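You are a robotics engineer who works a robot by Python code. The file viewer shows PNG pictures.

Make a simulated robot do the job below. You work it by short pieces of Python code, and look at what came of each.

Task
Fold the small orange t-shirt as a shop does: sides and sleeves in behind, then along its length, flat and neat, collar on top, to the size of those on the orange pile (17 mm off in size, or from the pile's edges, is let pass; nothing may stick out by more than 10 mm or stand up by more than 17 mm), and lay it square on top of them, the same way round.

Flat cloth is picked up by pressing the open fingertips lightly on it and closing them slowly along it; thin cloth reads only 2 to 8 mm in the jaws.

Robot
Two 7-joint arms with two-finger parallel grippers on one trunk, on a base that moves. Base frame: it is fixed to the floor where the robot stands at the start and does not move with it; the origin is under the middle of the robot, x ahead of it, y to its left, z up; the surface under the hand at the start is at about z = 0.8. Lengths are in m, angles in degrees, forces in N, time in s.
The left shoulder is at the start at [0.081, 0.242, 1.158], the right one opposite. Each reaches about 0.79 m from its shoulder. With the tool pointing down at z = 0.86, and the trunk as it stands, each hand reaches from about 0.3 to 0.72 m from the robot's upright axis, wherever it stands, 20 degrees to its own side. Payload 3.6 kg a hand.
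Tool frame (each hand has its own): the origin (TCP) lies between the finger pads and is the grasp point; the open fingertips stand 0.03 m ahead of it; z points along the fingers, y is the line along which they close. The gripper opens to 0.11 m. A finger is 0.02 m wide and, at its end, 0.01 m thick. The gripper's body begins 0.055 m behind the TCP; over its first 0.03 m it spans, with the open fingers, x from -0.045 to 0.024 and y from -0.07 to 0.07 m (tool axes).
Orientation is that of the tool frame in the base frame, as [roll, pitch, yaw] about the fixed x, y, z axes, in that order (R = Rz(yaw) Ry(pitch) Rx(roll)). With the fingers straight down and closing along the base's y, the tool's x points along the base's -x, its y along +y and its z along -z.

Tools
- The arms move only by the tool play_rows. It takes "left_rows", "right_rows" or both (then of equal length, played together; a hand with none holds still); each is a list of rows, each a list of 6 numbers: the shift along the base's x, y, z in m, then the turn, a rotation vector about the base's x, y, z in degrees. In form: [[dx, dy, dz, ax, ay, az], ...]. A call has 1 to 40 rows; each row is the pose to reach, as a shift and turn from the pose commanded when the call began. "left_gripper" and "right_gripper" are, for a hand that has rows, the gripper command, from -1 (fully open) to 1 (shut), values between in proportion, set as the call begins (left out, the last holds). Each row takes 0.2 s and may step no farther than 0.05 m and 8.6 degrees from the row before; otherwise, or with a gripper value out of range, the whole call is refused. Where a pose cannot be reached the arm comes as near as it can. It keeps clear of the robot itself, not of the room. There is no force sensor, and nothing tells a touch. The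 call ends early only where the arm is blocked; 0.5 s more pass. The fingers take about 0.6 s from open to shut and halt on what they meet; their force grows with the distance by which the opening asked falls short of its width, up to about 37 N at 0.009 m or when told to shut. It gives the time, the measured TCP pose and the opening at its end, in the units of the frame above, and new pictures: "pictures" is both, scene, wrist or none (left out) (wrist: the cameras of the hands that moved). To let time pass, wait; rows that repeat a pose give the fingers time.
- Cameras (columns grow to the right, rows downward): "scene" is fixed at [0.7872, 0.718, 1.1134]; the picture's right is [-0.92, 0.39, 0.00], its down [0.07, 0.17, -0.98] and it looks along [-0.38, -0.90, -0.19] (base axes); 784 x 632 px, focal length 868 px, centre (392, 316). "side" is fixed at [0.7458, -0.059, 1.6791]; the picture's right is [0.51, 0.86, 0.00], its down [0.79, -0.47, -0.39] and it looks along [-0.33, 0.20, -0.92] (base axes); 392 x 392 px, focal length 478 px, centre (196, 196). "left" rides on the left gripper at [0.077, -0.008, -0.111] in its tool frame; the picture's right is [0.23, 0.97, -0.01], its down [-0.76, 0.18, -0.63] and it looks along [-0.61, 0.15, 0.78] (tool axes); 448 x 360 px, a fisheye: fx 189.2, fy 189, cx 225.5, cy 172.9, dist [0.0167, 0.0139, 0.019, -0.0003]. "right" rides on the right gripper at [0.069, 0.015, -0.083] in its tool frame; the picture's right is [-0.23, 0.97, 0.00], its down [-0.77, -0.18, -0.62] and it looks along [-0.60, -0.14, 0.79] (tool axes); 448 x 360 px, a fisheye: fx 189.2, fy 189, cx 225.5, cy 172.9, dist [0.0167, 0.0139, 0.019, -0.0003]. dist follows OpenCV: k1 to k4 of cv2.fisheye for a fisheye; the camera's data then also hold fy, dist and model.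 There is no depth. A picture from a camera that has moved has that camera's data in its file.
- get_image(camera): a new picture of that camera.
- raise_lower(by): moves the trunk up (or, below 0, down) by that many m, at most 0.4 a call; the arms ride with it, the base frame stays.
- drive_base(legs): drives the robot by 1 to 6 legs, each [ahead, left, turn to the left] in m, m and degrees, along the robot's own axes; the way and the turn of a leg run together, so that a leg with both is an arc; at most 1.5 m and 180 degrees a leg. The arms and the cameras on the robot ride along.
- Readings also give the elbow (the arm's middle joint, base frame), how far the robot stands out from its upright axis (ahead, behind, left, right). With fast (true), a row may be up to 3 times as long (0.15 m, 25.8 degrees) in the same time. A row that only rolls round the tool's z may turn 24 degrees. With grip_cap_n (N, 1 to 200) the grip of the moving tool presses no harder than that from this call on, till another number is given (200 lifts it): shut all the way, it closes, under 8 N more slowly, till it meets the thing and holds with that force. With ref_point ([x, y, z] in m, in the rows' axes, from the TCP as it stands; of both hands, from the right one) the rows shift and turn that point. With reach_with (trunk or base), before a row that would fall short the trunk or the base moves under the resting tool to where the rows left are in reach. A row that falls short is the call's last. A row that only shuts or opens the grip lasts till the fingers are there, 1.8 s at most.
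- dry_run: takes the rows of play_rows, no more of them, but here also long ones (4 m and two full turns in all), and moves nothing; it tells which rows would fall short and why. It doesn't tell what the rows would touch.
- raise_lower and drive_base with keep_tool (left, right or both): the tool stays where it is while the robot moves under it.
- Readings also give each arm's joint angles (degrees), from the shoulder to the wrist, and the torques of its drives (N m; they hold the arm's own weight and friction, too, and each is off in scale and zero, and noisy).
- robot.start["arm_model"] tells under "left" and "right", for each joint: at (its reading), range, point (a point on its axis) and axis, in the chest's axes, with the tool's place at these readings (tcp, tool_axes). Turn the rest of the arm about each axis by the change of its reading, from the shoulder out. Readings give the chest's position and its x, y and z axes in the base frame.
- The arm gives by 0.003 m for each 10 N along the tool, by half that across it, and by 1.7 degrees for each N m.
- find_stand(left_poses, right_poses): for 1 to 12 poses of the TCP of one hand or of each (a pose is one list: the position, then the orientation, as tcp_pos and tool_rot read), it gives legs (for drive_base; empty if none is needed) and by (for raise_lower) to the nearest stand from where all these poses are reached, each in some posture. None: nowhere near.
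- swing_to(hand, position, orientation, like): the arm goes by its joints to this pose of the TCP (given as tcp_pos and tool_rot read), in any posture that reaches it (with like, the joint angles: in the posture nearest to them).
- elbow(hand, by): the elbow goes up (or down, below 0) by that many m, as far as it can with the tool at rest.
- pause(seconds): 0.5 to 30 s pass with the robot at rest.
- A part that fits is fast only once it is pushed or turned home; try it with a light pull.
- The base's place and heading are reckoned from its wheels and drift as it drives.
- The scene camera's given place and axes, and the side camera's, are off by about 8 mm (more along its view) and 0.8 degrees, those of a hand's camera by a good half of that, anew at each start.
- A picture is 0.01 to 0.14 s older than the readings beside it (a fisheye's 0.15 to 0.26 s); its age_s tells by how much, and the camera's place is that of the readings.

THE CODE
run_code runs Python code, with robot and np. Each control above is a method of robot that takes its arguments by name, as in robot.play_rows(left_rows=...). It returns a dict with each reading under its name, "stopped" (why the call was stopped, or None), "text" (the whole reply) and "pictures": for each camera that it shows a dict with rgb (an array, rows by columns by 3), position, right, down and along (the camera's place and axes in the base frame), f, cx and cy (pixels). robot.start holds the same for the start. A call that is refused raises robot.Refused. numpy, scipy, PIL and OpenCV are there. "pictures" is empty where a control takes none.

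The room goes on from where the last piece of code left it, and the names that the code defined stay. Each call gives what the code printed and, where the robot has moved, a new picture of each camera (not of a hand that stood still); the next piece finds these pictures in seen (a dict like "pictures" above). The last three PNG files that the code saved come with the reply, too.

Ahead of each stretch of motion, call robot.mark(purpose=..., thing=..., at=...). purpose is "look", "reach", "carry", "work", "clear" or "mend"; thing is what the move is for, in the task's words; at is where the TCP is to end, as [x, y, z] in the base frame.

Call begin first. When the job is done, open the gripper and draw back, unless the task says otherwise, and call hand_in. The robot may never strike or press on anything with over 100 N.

Request:
begin()

```text
The code runs in /workdir/runs/start0.
time_s: 0.0
left_tcp_pos: [0.356, 0.2067, 1.1432]
left_tool_rot: [-179.6, 0.3, 180.0]
left_width: 0.11
left_joint angles: [134.1, 53.2, -91.6, 125.8, 163.3, -121.4, 116.4]
left_joint torques: [6.68, -2.35, 8.29, -4.57, -0.14, -0.16, 0.1]
left_elbow: [0.2561, 0.4741, 1.2749]
right_tcp_pos: [0.3895, -0.1378, 1.0531]
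right_tool_rot: [179.7, 0.1, -179.9]
right_width: 0.11
right_joint angles: [122.3, 40.1, -97.7, 123.7, -104.6, 104.0, -130.8]
right_joint torques: [10.51, -0.87, 7.43, -2.49, 0.07, 0.03, -0.09]
right_elbow: [0.321, -0.4201, 1.253]
trunk travel left (down, up): [-0.274, 0.489]
robot x, y, heading: [-0.0017, 0.0001, -0.2]
stands out: [0.45, 0.27, 0.54, 0.48]
chest position: [0.0623, 0.0001, 1.1609]
chest axes: [[0.9851, 0.0, -0.1721], [0.0, 1.0, 0.0], [0.1721, 0.0, 0.9851]]
at 0 s; pictures: scene, right, left, side
```

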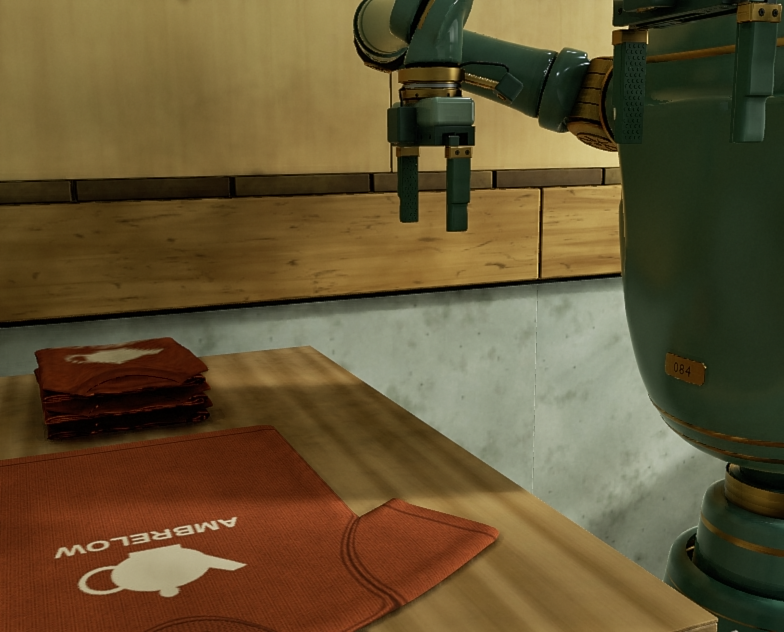

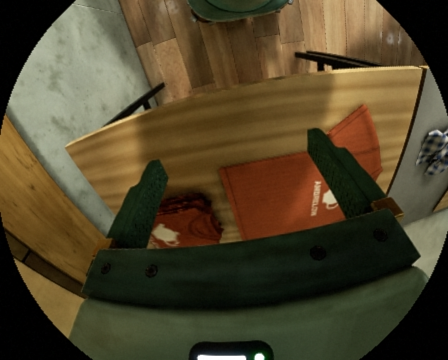

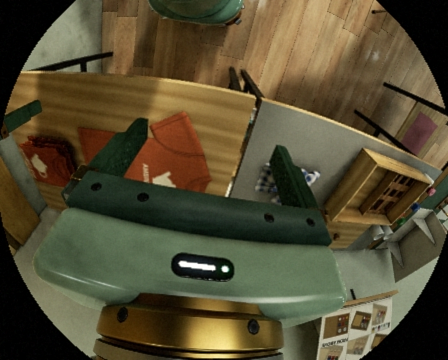

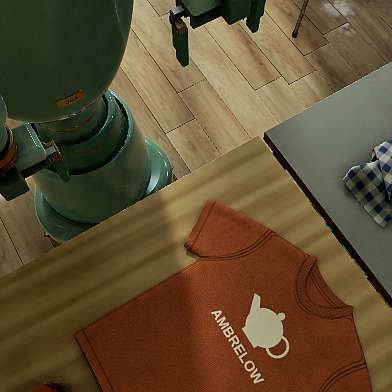

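```python
import numpy as np, cv2, os, json
from PIL import Image
print(robot.start.keys())
P=robot.start['pictures']
for k,v in P.items():
    print(k,{kk:(vv if kk!='rgb' else vv.shape) for kk,vv in v.items()})
print(robot.start['arm_model'])
print(robot.start['text'])
def save(name,rgb,s=1,crop=None):
    im=np.array(rgb)
    if crop: im=im[crop[1]:crop[3],crop[0]:crop[2]]
    im=cv2.resize(im,None,fx=s,fy=s,interpolation=cv2.INTER_CUBIC)
    Image.fromarray(im).save(name)
save('a_scene.png',P['scene']['rgb'],2)
save('a_side.png',P['side']['rgb'],3)
save('a_right.png',P['right']['rgb'],3)
```

```text
dict_keys(['stopped', 'text', 'time_s', 'left_tcp_pos', 'left_tool_rot', 'left_width', 'left_joint angles', 'left_joint torques', 'left_elbow', 'right_tcp_pos', 'right_tool_rot', 'right_width', 'right_joint angles', 'right_joint torques', 'right_elbow', 'trunk travel left (down, up)', 'robot x, y, heading', 'stands out', 'chest position', 'chest axes', 'pictures', 'arm_model'])
scene {'position': array([0.7872, 0.718 , 1.1134]), 'right': array([-0.9207,  0.3903,  0.    ]), 'down': array([ 0.0738,  0.1742, -0.9819]), 'along': array([-0.3833, -0.904 , -0.1892]), 'f': 868.2, 'cx': 392.0, 'cy': 316.0, 'age_s': 0.114, 'rgb': (632, 784, 3)}
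right {'position': array([ 0.3212, -0.1235,  1.1364]), 'right': array([0.2258, 0.9741, 0.008 ]), 'down': array([ 0.765 , -0.1825,  0.6178]), 'along': array([ 0.6032, -0.1334, -0.7863]), 'f': 189.2, 'cx': 225.5, 'cy': 172.9, 'fy': 189.0, 'dist': array([ 0.0167,  0.0139,  0.019 , -0.0003]), 'model': 'fisheye', 'age_s': 0.208, 'rgb': (360, 448, 3)}
left {'position': array([0.2792, 0.1987, 1.2542]), 'right': array([-0.2319,  0.9728, -0.0029]), 'down': array([0.7538, 0.1815, 0.6316]), 'along': array([ 0.6149,  0.1443, -0.7753]), 'f': 189.2, 'cx': 225.5, 'cy': 172.9, 'fy': 189.0, 'dist': array([ 0.0167,  0.0139,  0.019 , -0.0003]), 'model': 'fisheye', 'age_s': 0.19, 'rgb': (360, 448, 3)}
side {'position': array([ 0.7458, -0.059 ,  1.6791]), 'right': array([0.5078, 0.8614, 0.    ]), 'down': array([ 0.7943, -0.4683, -0.387 ]), 'along': array([-0.3334,  0.1965, -0.9221]), 'f': 477.6, 'cx': 196.0, 'cy': 196.0, 'age_s': 0.124, 'rgb': (392, 392, 3)}
{'left': {'at': [134.06, 53.16, -91.63, 125.76, 163.34, -121.4, 116.45], 'range': [[-66.0, 170.0], [-23.0, 147.0], [-147.0, 147.0], [2.0, 144.0], [-164.0, 164.0], [-164.0, 164.0], [-172.0, 172.0]], 'point': [[0.0194, 0.1736, 0.0002], [0.0194, 0.2417, 0.0002], [0.0597, 0.3166, 0.0392], [0.1711, 0.4739, 0.146], [0.2126, 0.3947, 0.1826], [0.2578, 0.2078, 0.2201], [0.2676, 0.2075, 0.166]], 'axis': [[0.0, -1.0, 0.0], [-0.6958, 0.0, 0.7182], [-0.4306, -0.8003, -0.4172], [0.6791, 0.0171, -0.7338], [-0.2307, 0.9541, -0.1912], [-0.8518, 0.3887, 0.3512], [-0.1784, 0.0068, 0.9839]], 'slides': [False, False, False, False, False, False, False], 'tcp': [0.2917, 0.2066, 0.0331], 'tool_axes': [[-0.984, -0.0004, -0.1784], [0.0008, 1.0, -0.0067], [0.1784, -0.0068, -0.9839]]}, 'right': {'at': [122.35, 40.07, -97.71, 123.75, -104.58, 103.98, -130.77], 'range':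 [[-66.0, 170.0], [-23.0, 147.0], [-147.0, 147.0], [2.0, 144.0], [-164.0, 164.0], [-164.0, 164.0], [-172.0, 172.0]], 'point': [[0.0194, -0.1737, 0.0002], [0.0194, -0.2418, 0.0002], [0.0799, -0.302, 0.0385], [0.2388, -0.4205, 0.1347], [0.2781, -0.3328, 0.1448], [0.3072, -0.1392, 0.1374], [0.3168, -0.1389, 0.0832]], 'axis': [[0.0, -1.0, 0.0], [0.5355, 0.0, -0.8446], [0.6463, -0.6438, 0.4097], [-0.4576, 0.1027, 0.8832], [0.1487, 0.9882, -0.0378], [-0.5605, 0.5674, -0.6032], [0.1736, 0.006, -0.9848]], 'slides': [False, False, False, False, False, False, False], 'tcp': [0.3402, -0.1381, -0.0497], 'tool_axes': [[-0.9848, -0.0016, -0.1736], [-0.0026, 1.0, 0.0056], [0.1736, 0.006, -0.9848]]}}
time_s: 0.0
left_tcp_pos: [0.356, 0.2067, 1.1432]
left_tool_rot: [-179.6, 0.3, 180.0]
left_width: 0.11
left_joint angles: [134.1, 53.2, -91.6, 125.8, 163.3, -121.4, 116.4]
left_joint torques: [6.68, -2.35, 8.29, -4.57, -0.14, -0.16, 0.1]
left_elbow: [0.2561, 0.4741, 1.2749]
right_tcp_pos: [0.3895, -0.1378, 1.0531]
right_tool_rot: [179.7, 0.1, -179.9]
right_width: 0.11
right_joint angles: [122.3, 40.1, -97.7, 123.7, -104.6, 104.0, -130.8]
right_joint torques: [10.51, -0.87, 7.43, -2.49, 0.07, 0.03, -0.09]
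right_elbow: [0.321, -0.4201, 1.253]
trunk travel left (down, up): [-0.274, 0.489]
robot x, y, heading: [-0.0017, 0.0001, -0.2]
stands out: [0.45, 0.27, 0.54, 0.48]
chest position: [0.0623, 0.0001, 1.1609]
chest axes: [[0.9851, 0.0, -0.1721], [0.0, 1.0, 0.0], [0.1721, 0.0, 0.9851]]
at 0 s; pictures: a_scene.png, a_side.png, a_right.png
```

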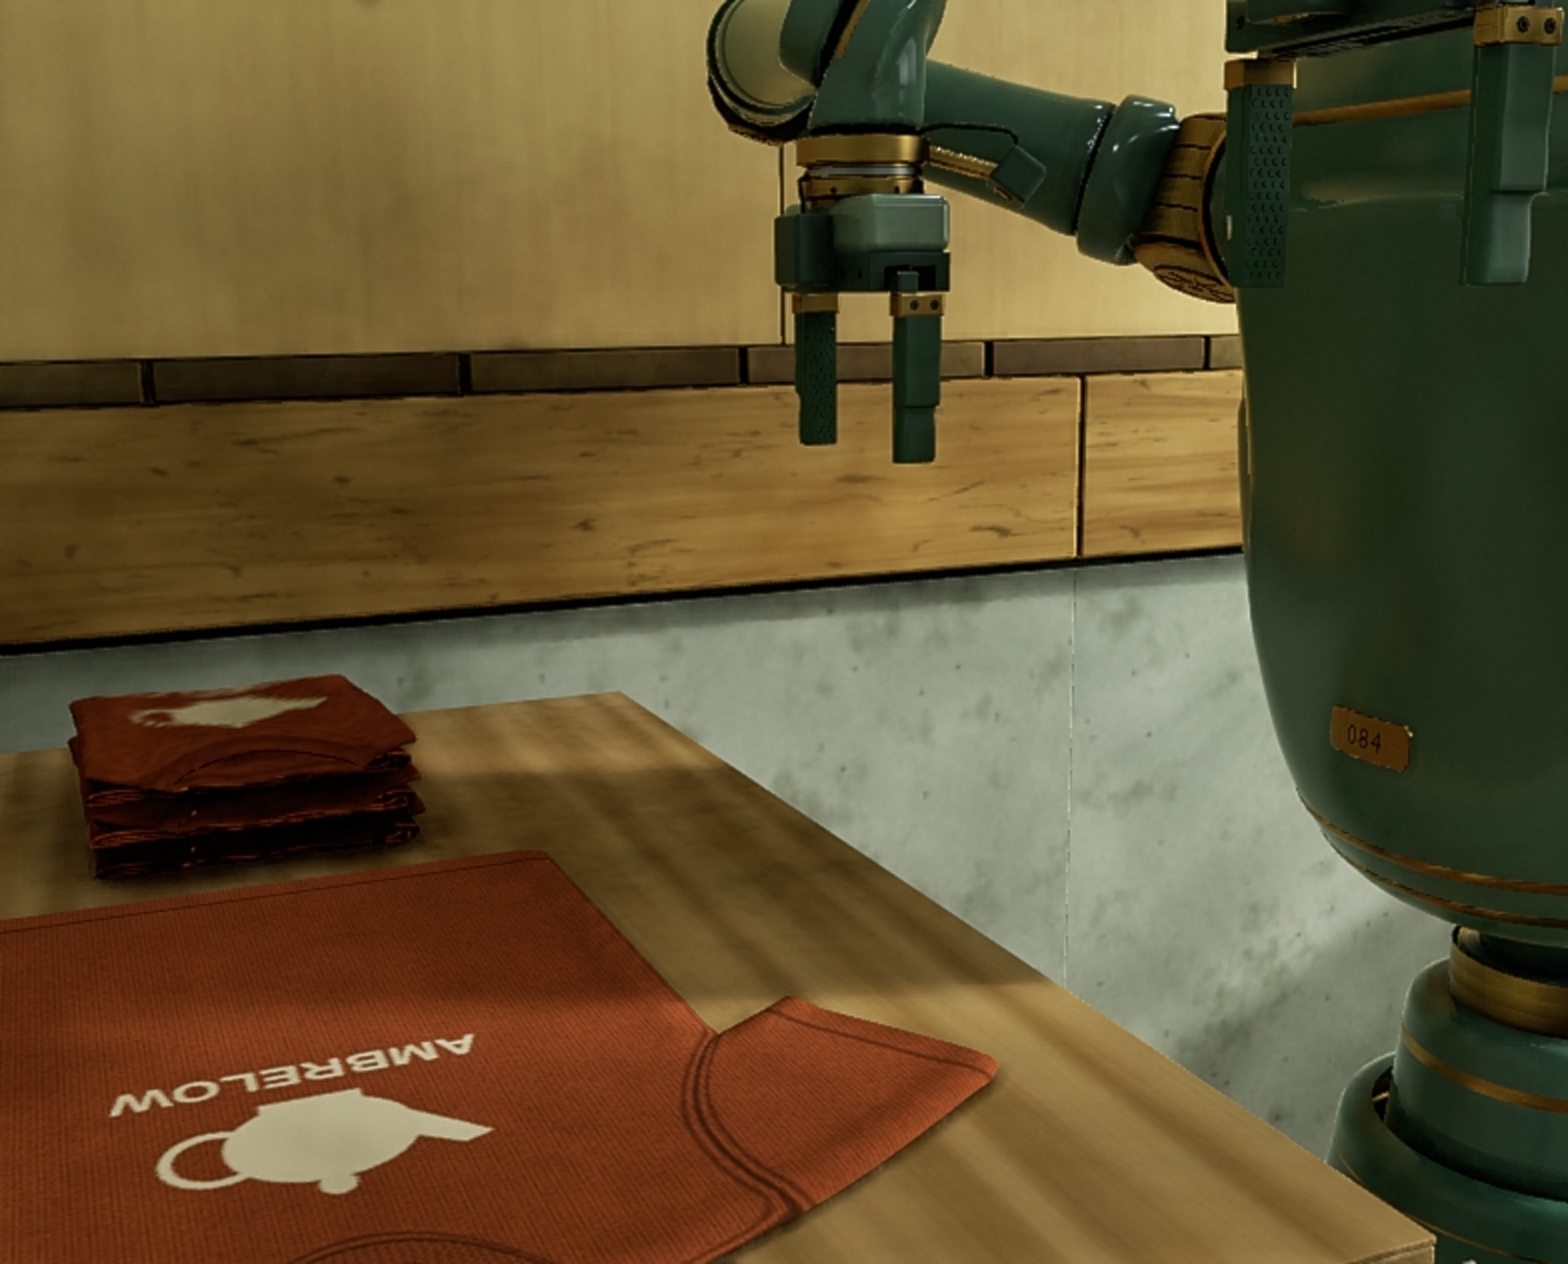

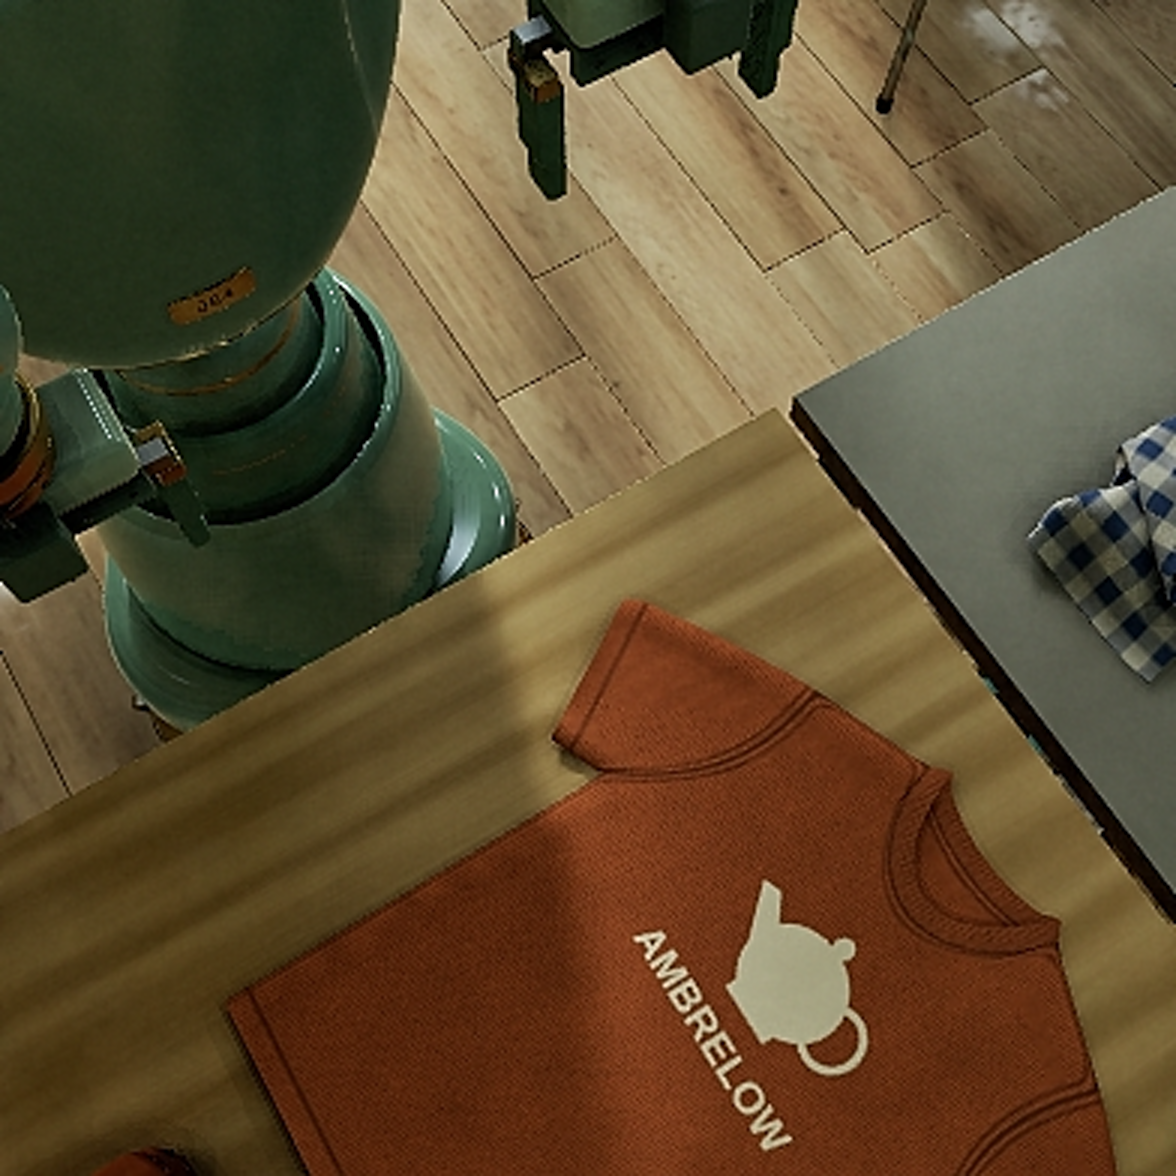

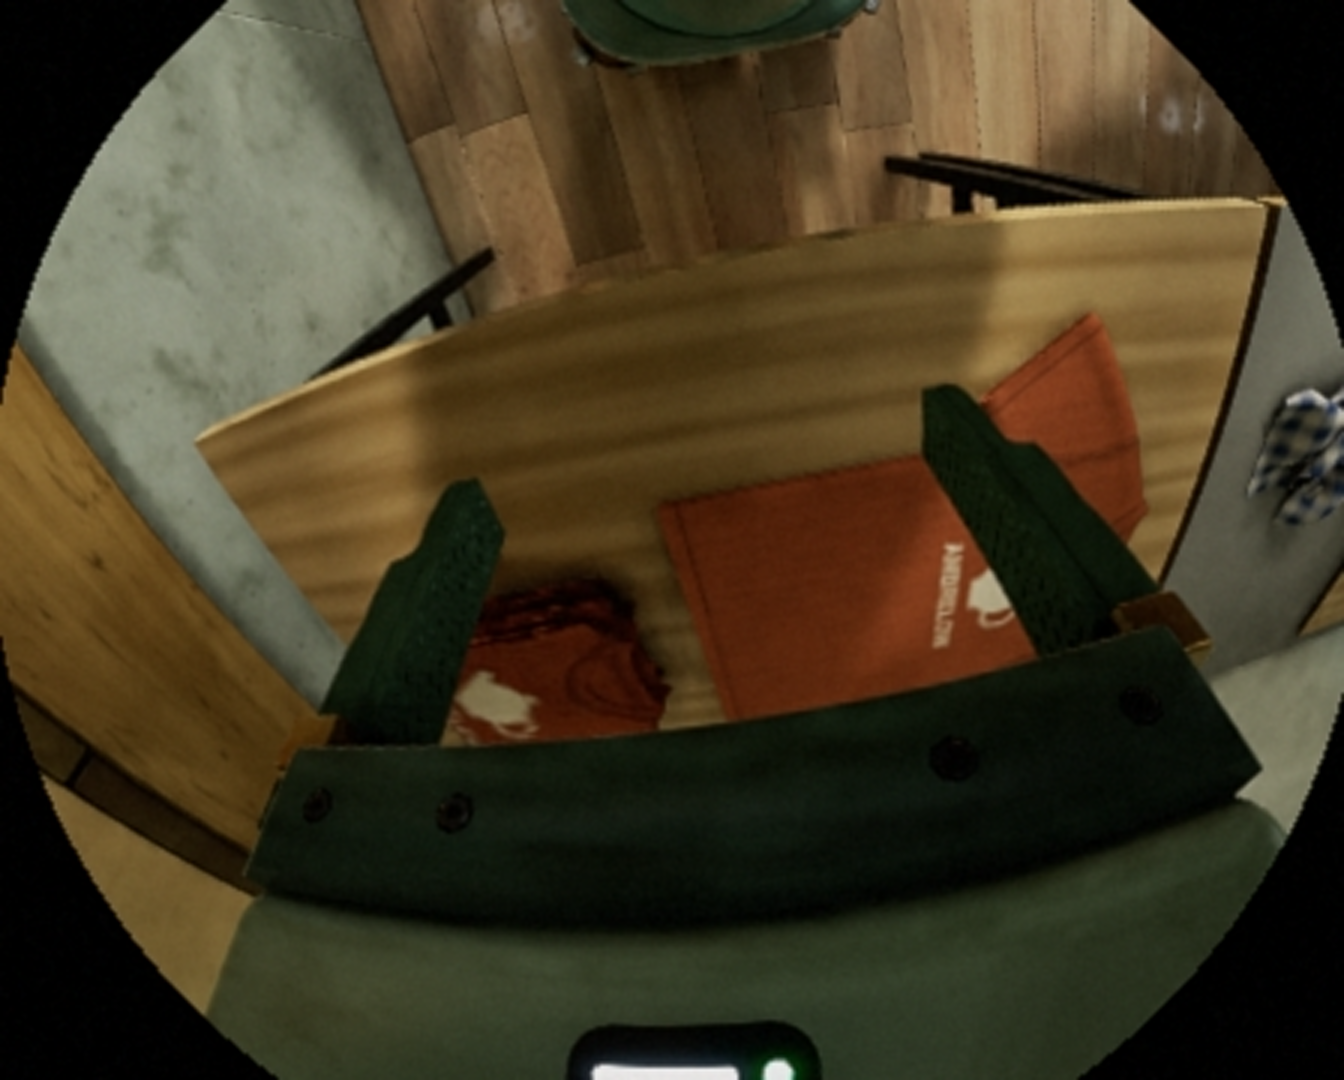

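```python
from scipy.spatial.transform import Rotation as Rot
from scipy.optimize import least_squares
def Rm(c): return np.array([c['right'],c['down'],c['along']],float)
def proj(c,X):
    X=np.asarray(X,float); q=(X-c['position'])@Rm(c).T
    if c.get('model')=='fisheye':
        r=np.hypot(q[...,0],q[...,1])+1e-12; th=np.arctan2(r,q[...,2]); k=c['dist']
        td=th*(1+k[0]*th**2+k[1]*th**4+k[2]*th**6+k[3]*th**8)
        return np.stack([c['cx']+c['f']*td*q[...,0]/r,c['cy']+c['fy']*td*q[...,1]/r],-1)
    return np.stack([c['cx']+c['f']*q[...,0]/q[...,2],c['cy']+c['f']*q[...,1]/q[...,2]],-1)
def ray(c,u,v):
    if c.get('model')=='fisheye':
        a=(u-c['cx'])/c['f']; b=(v-c['cy'])/c['fy']; td=np.hypot(a,b)+1e-12; k=c['dist']; th=td
        for _ in range(30):
            g=th*(1+k[0]*th**2+k[1]*th**4+k[2]*th**6+k[3]*th**8)-td
            dg=1+3*k[0]*th**2+5*k[1]*th**4+7*k[2]*th**6+9*k[3]*th**8
            th-=g/dg
        q=np.array([np.sin(th)*a/td,np.sin(th)*b/td,np.cos(th)])
    else:
        q=np.array([(u-c['cx'])/c['f'],(v-c['cy'])/c['f'],1.]); q/=np.linalg.norm(q)
    return q@Rm(c)
def bp(c,u,v,z):
    d=ray(c,u,v); return c['position']+d*(z-c['position'][2])/d[2]
def tri(obs):
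    A=np.zeros((3,3));b=np.zeros(3)
    for c,u,v in obs:
        d=ray(c,u,v); M=np.eye(3)-np.outer(d,d); A+=M; b+=M@c['position']
    X=np.linalg.solve(A,b)
    return X,[np.round(proj(c,X)-[u,v],1) for c,u,v in obs]
def ortho(c,z,xr=(0.2,0.95),yr=(-0.65,0.45),ppm=1000,grid=0.05,gain=1.0):
    # up = +x, left = +y
    ys=yr[1]-(np.arange(int((yr[1]-yr[0])*ppm))+.5)/ppm; xs=xr[1]-(np.arange(int((xr[1]-xr[0])*ppm))+.5)/ppm
    Y,X=np.meshgrid(ys,xs); W=np.stack([X,Y,np.full_like(X,z)],-1)
    uv=proj(c,W).astype(np.float32)
    im=cv2.remap(np.array(c['rgb']),uv[...,0]-0.5*(c.get('model')!='fisheye'),uv[...,1]-0.5*(c.get('model')!='fisheye'),cv2.INTER_CUBIC)
    im=np.clip(im.astype(float)*gain,0,255).astype(np.uint8)
    if grid:
        ov=im.copy()
        for x in np.arange(np.ceil(xr[0]/grid)*grid,xr[1],grid):
            r=int(round((xr[1]-x)*ppm)); cv2.line(ov,(0,r),(im.shape[1],r),(0,255,255),1); cv2.putText(im,'%.2f'%x,(2,r-2),0,0.45,(255,255,255),1);cv2.putText(ov,'%.2f'%x,(2,r-2),0,0.45,(255,255,255),1)
        for y in np.arange(np.ceil(yr[0]/grid)*grid,yr[1],grid):
            q=int(round((yr[1]-y)*ppm)); cv2.line(ov,(q,0),(q,im.shape[0]),(0,255,255),1); cv2.putText(im,'%.2f'%y,(q+2,12),0,0.4,(255,255,255),1);cv2.putText(ov,'%.2f'%y,(q+2,12),0,0.4,(255,255,255),1)
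        im=cv2.addWeighted(im,0.75,ov,0.25,0)
    return im
def sv(n,im): Image.fromarray(im).save(n)
S,D,R0,L0=P['scene'],P['side'],P['right'],P['left']
pts={'sleeve_top':[(S,998/2,1066/2),(D,640/3,600/3),(R0,1095/3,313/3)],
'sleeve_bot':[(S,793/2,996/2),(D,553/3,738/3)],
'armpit':[(S,718/2,1033/2),(D,600/3,773/3)],
'hem_near':[(S,546/2,851/2),(D,227/3,1000/3),(R0,659/3,504/3)],
'spout':[(S,492/2,1129/2),(D,765/3,880/3)],
'knob':[(S,338/2,1182/2),(D,844/3,949/3)],
'tabcorner':[(S,1433/2,1240/2),(D,776/3,408/3),(R0,1262/3,204/3)],
'tabcornerR':[(S,620/2,692/2),(R0,196/3,443/3)]}
for k,o in pts.items(): 
    X,e=tri(o); print(k,X.round(4),e)
sv('o_side.png',ortho(D,0.8)); sv('o_scene.png',ortho(S,0.8)); sv('o_right.png',ortho(R0,0.8))
```

```text
sleeve_top [0.458  0.148  0.8093] [array([-6.9,  0.4]), array([-1. ,  1.7]), array([ 3. , -2.9])]
sleeve_bot [0.5056 0.0561 0.8107] [array([-3.5,  1.2]), array([-0.4, -1.7])]
armpit [0.5426 0.0696 0.8064] [array([ 0.3, -0. ]), array([0. , 0.1])]
hem_near [ 0.5503 -0.1875  0.8126] [array([-2.5, -1.6]), array([ 0.8, -0.6]), array([-0.4, -1.3])]
spout [0.6519 0.1214 0.8084] [array([ 1.1, -0.2]), array([0.2, 0.4])]
knob [0.7107 0.1394 0.8085] [array([ 1.8, -0.4]), array([0.3, 0.6])]
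tabcorner [0.3839 0.3088 0.802 ] [array([-9.6,  0.6]), array([0.8, 2.7]), array([ 3.7, -4.2])]
tabcornerR [ 0.3975 -0.5309  0.8181] [array([-1.7, -1.6]), array([ 0.4, -1.5])]
at 0 s; pictures: o_side.png, o_scene.png, o_right.png
```

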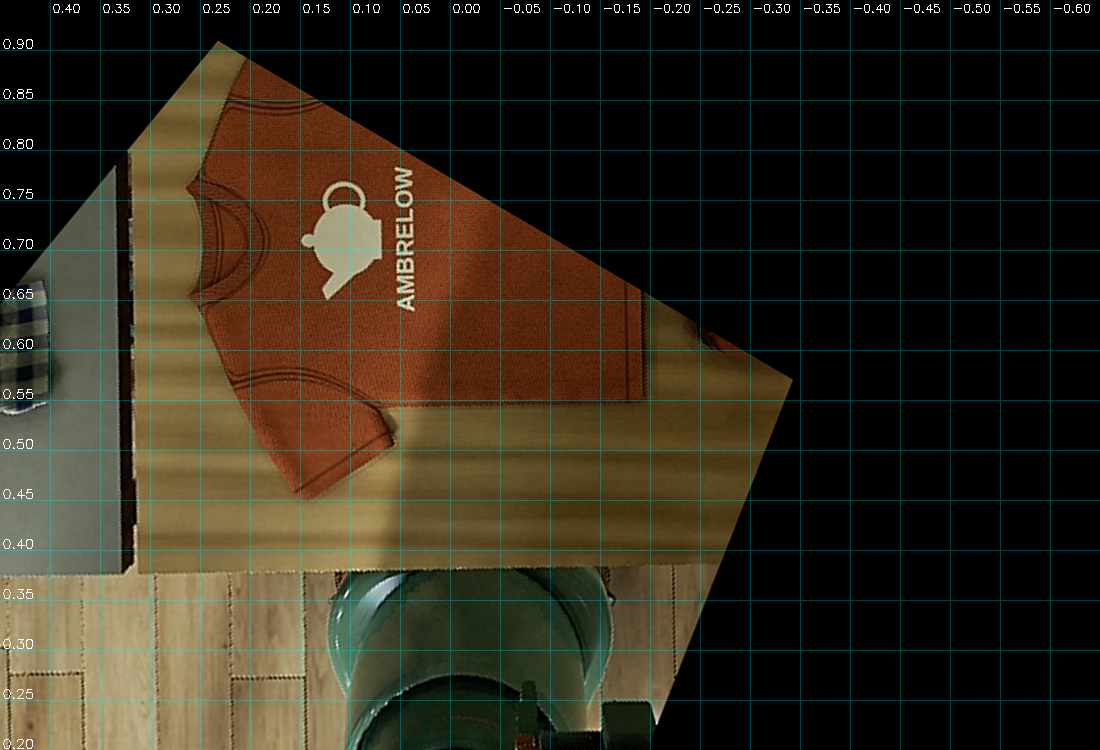

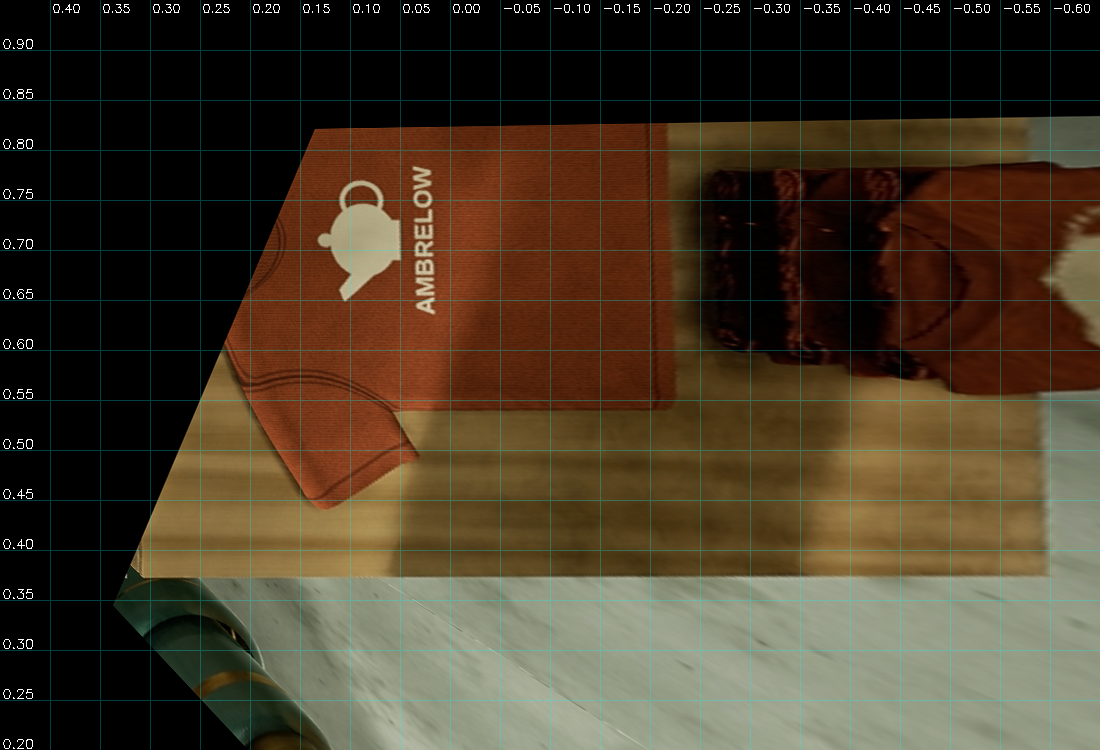

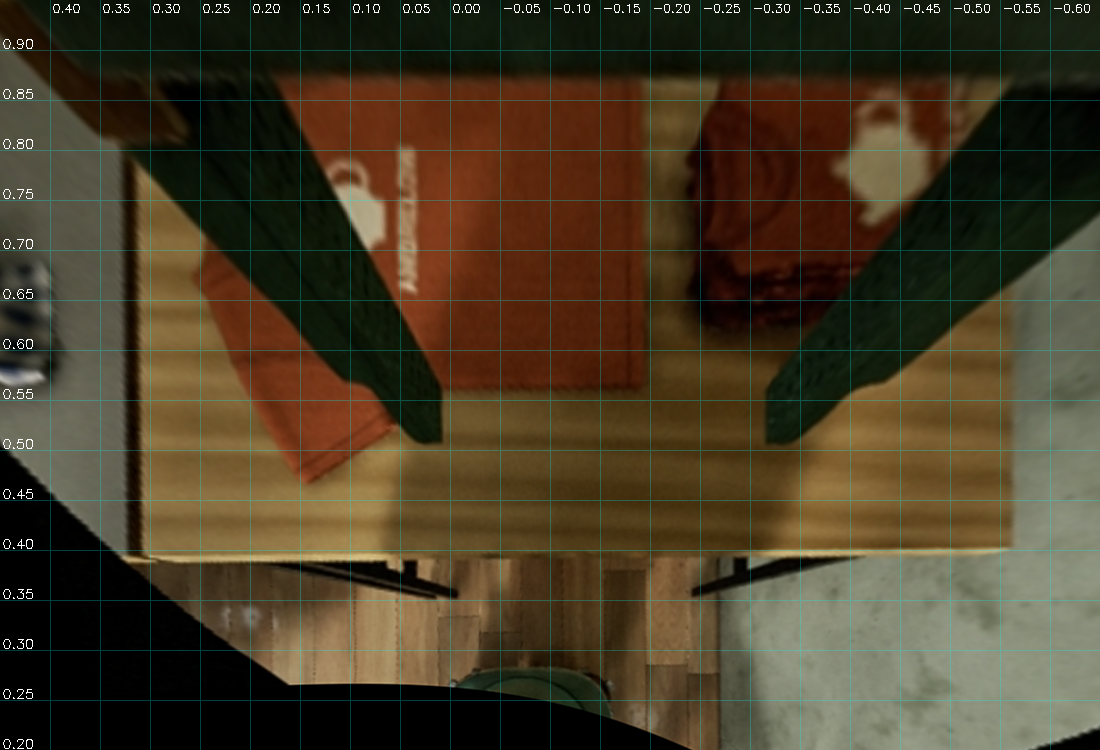

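```python
sv('o_left.png',ortho(L0,0.8,xr=(0.2,1.1),yr=(-0.65,0.6)))
g=lambda im,ga=0.55:(255*(np.array(im)/255.)**ga).astype(np.uint8)
save('pile.png',g(S['rgb']),6,crop=(15,320,235,460))
save('left3.png',g(L0['rgb'],0.8),3)
```

```text
at 0 s; pictures: o_left.png, pile.png, left3.png
```

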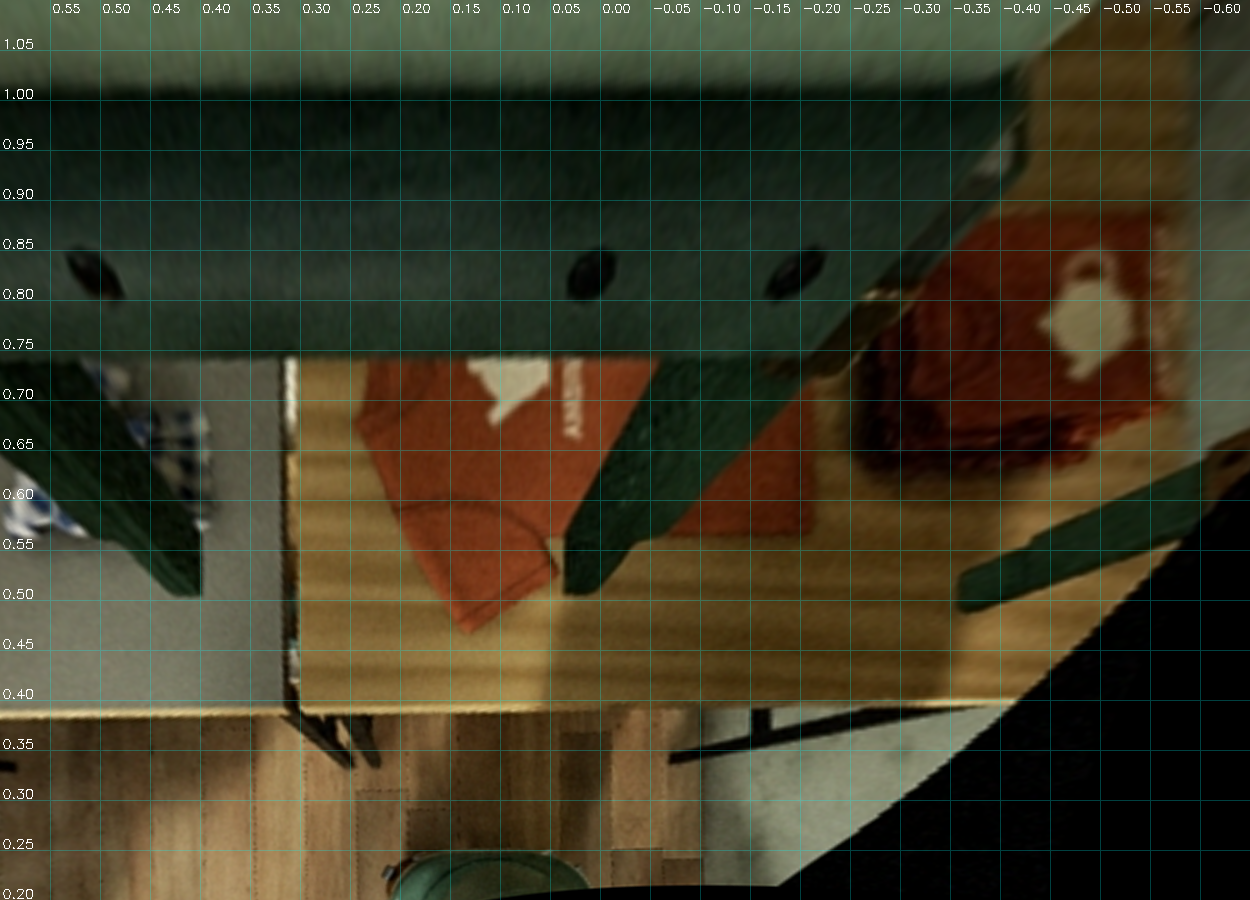

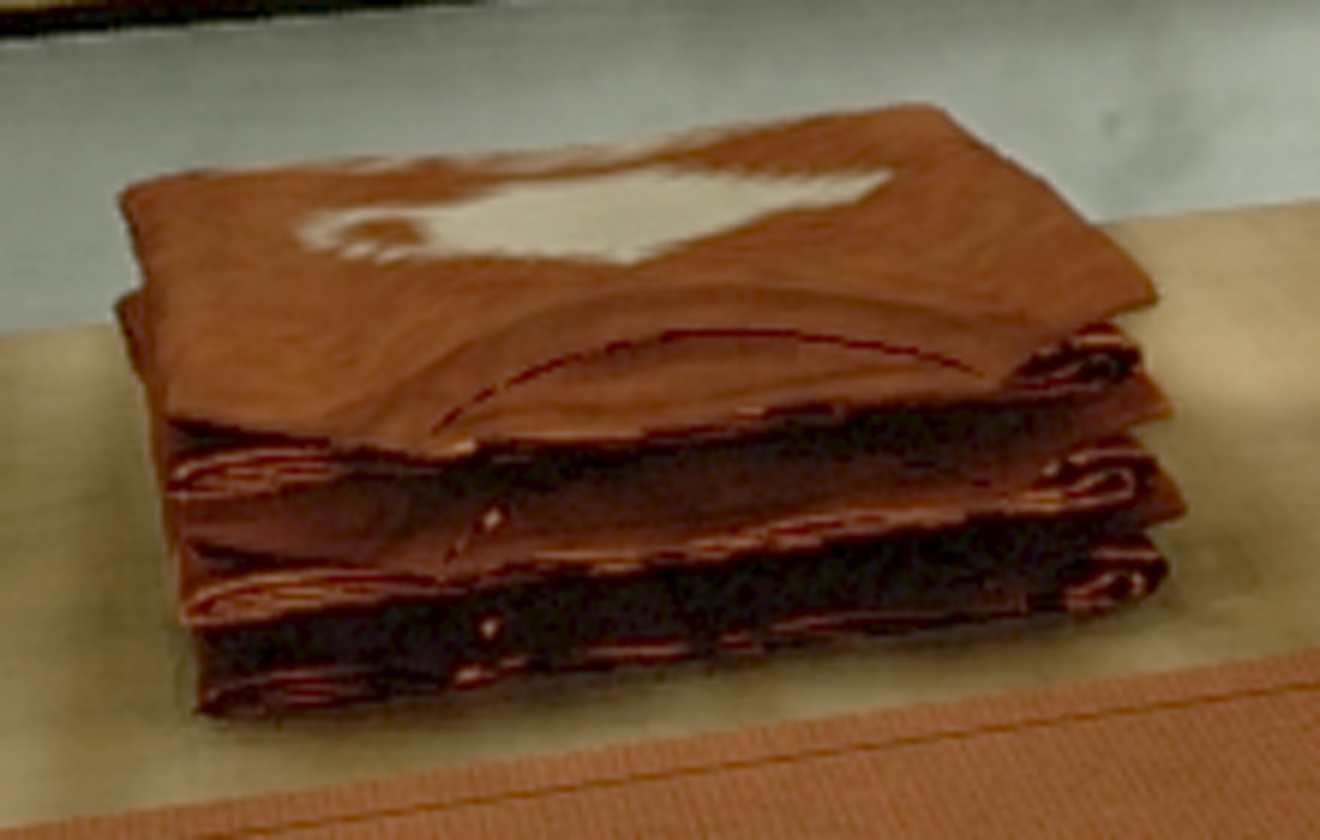

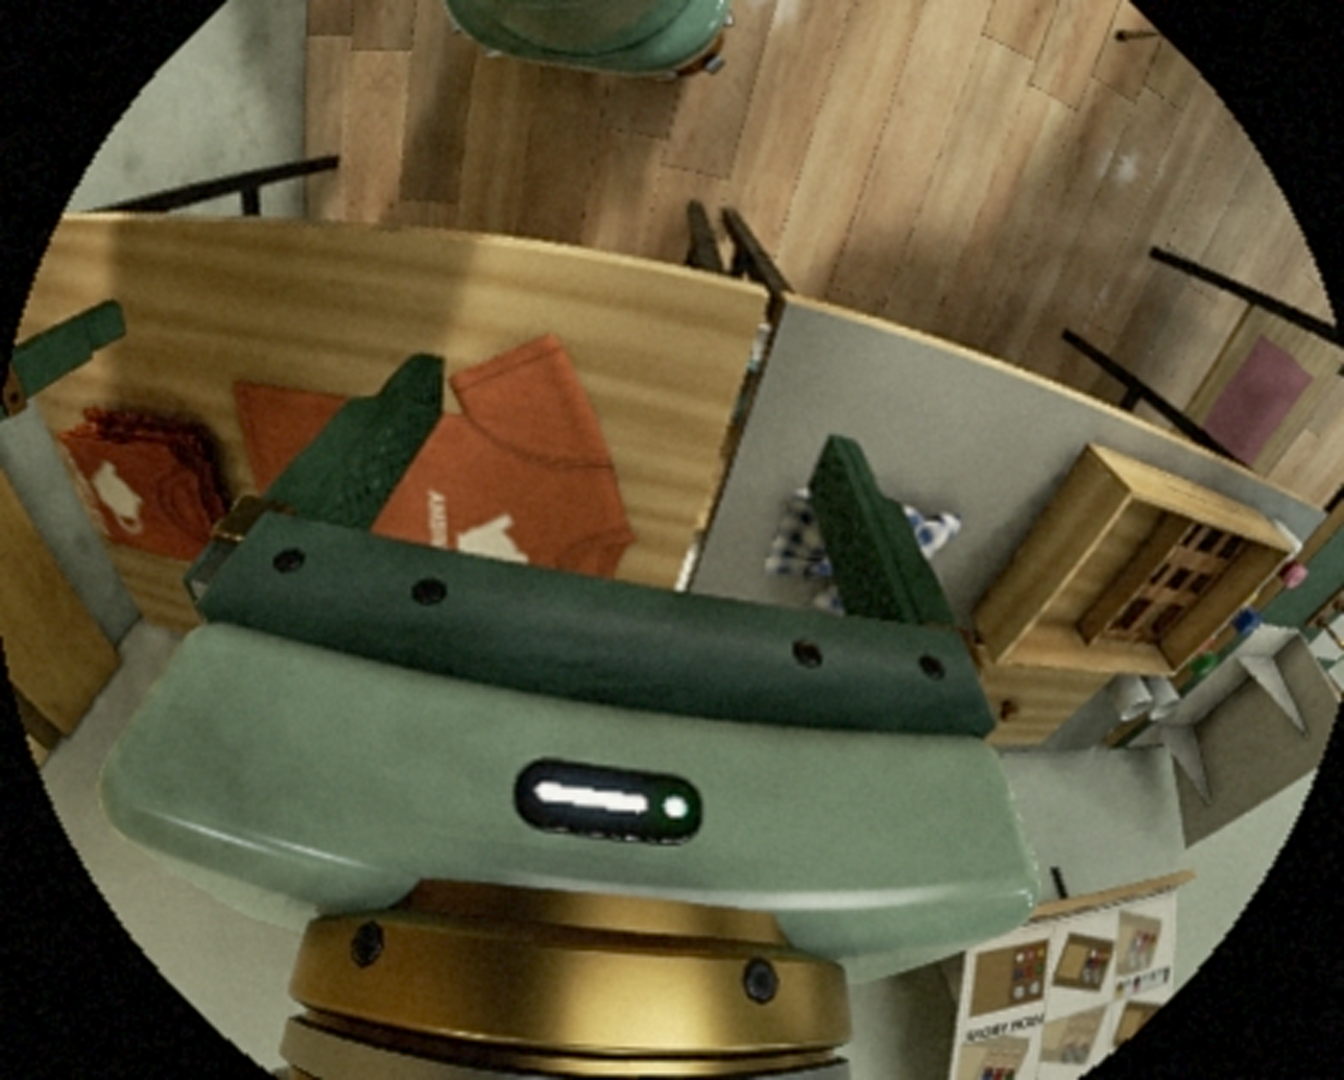

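```python
import time
def zoom(c,box,s=8,ga=0.7,step=10):
    x0,y0,x1,y1=box
    im=g(np.array(c['rgb'])[y0:y1,x0:x1],ga); im=cv2.resize(im,None,fx=s,fy=s,interpolation=cv2.INTER_CUBIC)
    ov=im.copy()
    for x in range(-(-x0//step)*step,x1,step):
        cv2.line(ov,((x-x0)*s,0),((x-x0)*s,im.shape[0]),(0,255,255),1); cv2.putText(im,str(x),((x-x0)*s+2,12),0,0.4,(255,255,0),1); cv2.putText(ov,str(x),((x-x0)*s+2,12),0,0.4,(255,255,0),1)
    for y in range(-(-y0//step)*step,y1,step):
        cv2.line(ov,(0,(y-y0)*s),(im.shape[1],(y-y0)*s),(0,255,255),1); cv2.putText(im,str(y),(2,(y-y0)*s-2),0,0.4,(255,255,0),1); cv2.putText(ov,str(y),(2,(y-y0)*s-2),0,0.4,(255,255,0),1)
    return cv2.addWeighted(im,0.8,ov,0.2,0)
def Reul(e): return Rot.from_euler('xyz',e,degrees=True).as_matrix()
def tips(rd,h):
    p=np.array(rd[h+'_tcp_pos']); R=Reul(rd[h+'_tool_rot']); w=rd[h+'_width']/2
    return np.array([[p+R@np.array([sx*0.01,sy*(w+d),0.03]) for sx,d in((-1,0),(1,0),(1,.01),(-1,.01))] for sy in(-1,1)])
def zoomtips(c,rd,box,s=8,ga=0.6):
    im=zoom(c,box,s,ga)
    off=0.5 if c.get('model')=='fisheye' else 0
    for h in('left','right'):
        for f in tips(rd,h):
            uv=((proj(c,f)+off-box[:2])*s).astype(np.int32); cv2.polylines(im,[uv],True,(255,0,255),1)
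    return im
rd0=robot.start
sv('z1.png',np.hstack([zoomtips(S,rd0,(385,180,485,250),6),zoomtips(S,rd0,(600,100,784,170),6)]))
sv('z2.png',np.hstack([zoomtips(D,rd0,(160,0,280,80),7),zoomtips(D,rd0,(20,130,90,210),7)]))
def eul(R): return list(Rot.from_matrix(R).as_euler('xyz',degrees=True))
Rdown=Reul([180,0,180])
def Rz(a): return Rot.from_euler('z',a,degrees=True).as_matrix()
def Ry(a): return Rot.from_euler('y',a,degrees=True).as_matrix()
def Rx(a): return Rot.from_euler('x',a,degrees=True).as_matrix()
RL=Rz(-90)@Rdown
r=robot.find_stand(left_poses=[[0.80,0.235,0.83]+eul(RL),[0.80,0.235,1.2]+eul(RL),[0.5,0.235,0.83]+eul(Ry(-45)@RL)],right_poses=[[0.80,-0.18,0.83]+eul(RL),[0.80,-0.18,1.2]+eul(RL),[0.5,-0.18,0.83]+eul(Ry(-45)@RL),[0.77,-0.5,1.1]+eul(RL)])
print(r['text'])
```

```text
legs: None
by: None
at 0 s; pictures: scene, side, z1.png, z2.png
```

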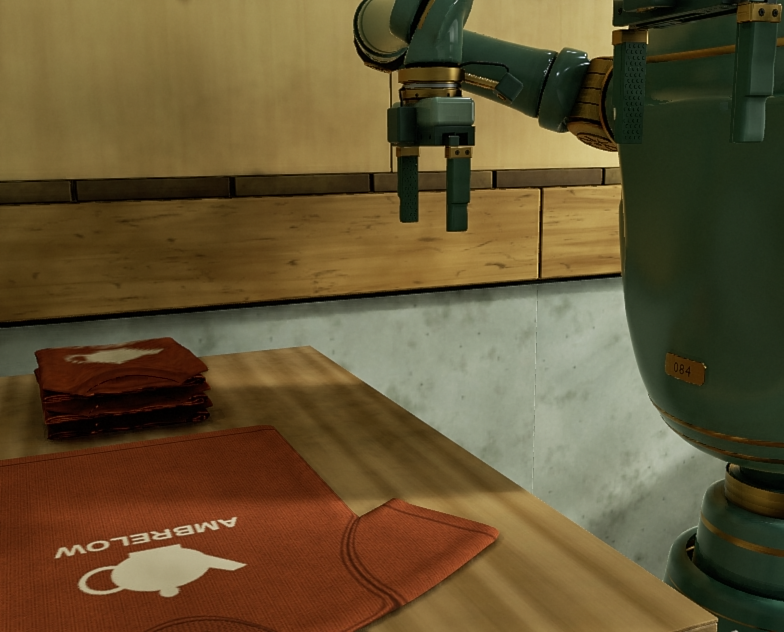

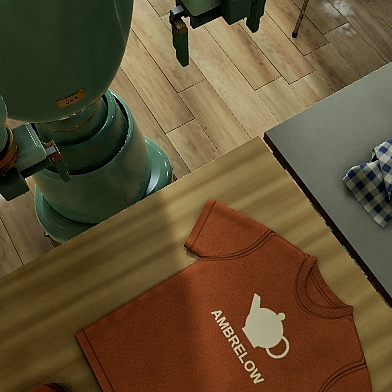

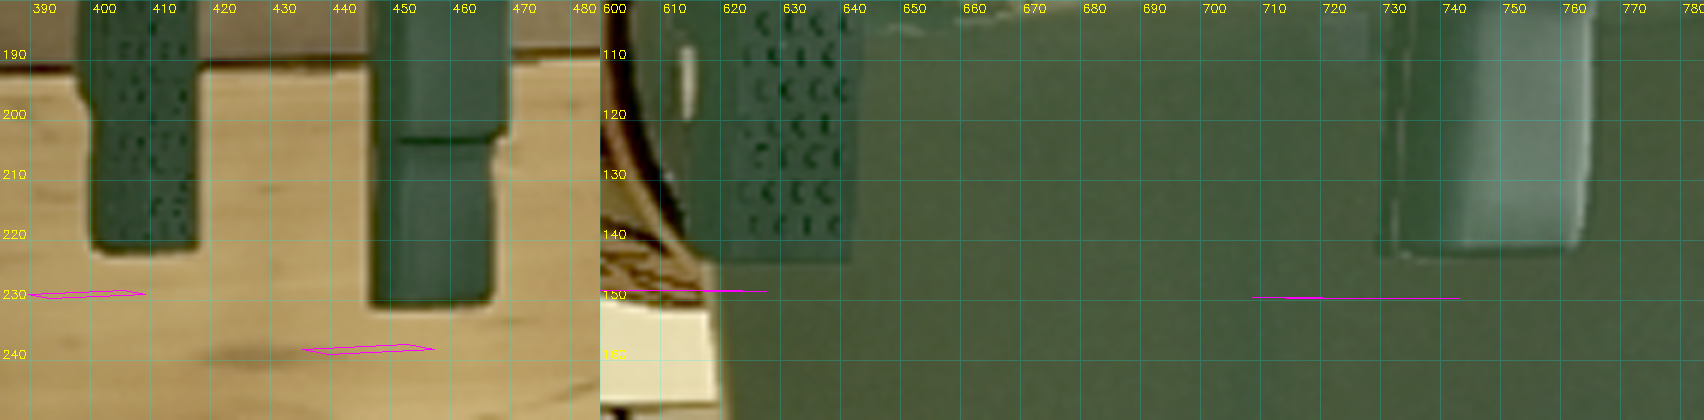

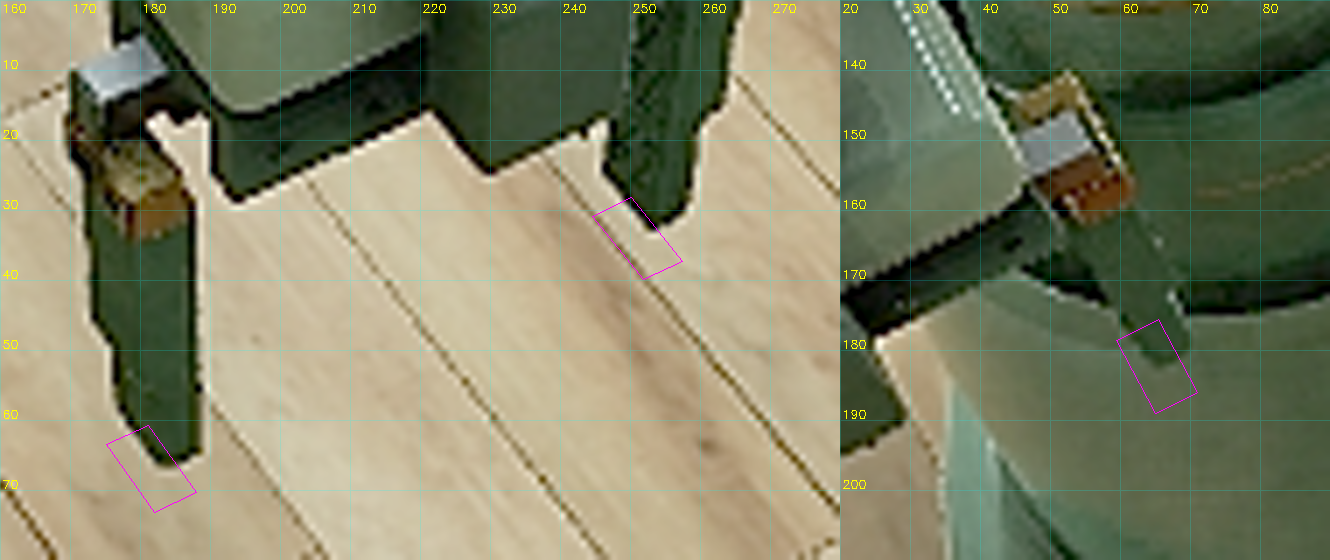

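```python
sv('z1.png',np.hstack([zoomtips(R0,rd0,(125,145,185,205),7),zoomtips(R0,rd0,(290,110,350,170),7),zoomtips(L0,rd0,(110,100,170,160),7),zoomtips(L0,rd0,(250,130,310,190),7)]))
sv('z2.png',zoom(S,(40,480,280,632),6,0.9))
sv('z3.png',zoom(D,(175,190,392,392),6,0.8))
```

```text
at 0 s; pictures: z1.png, z2.png, z3.png
```

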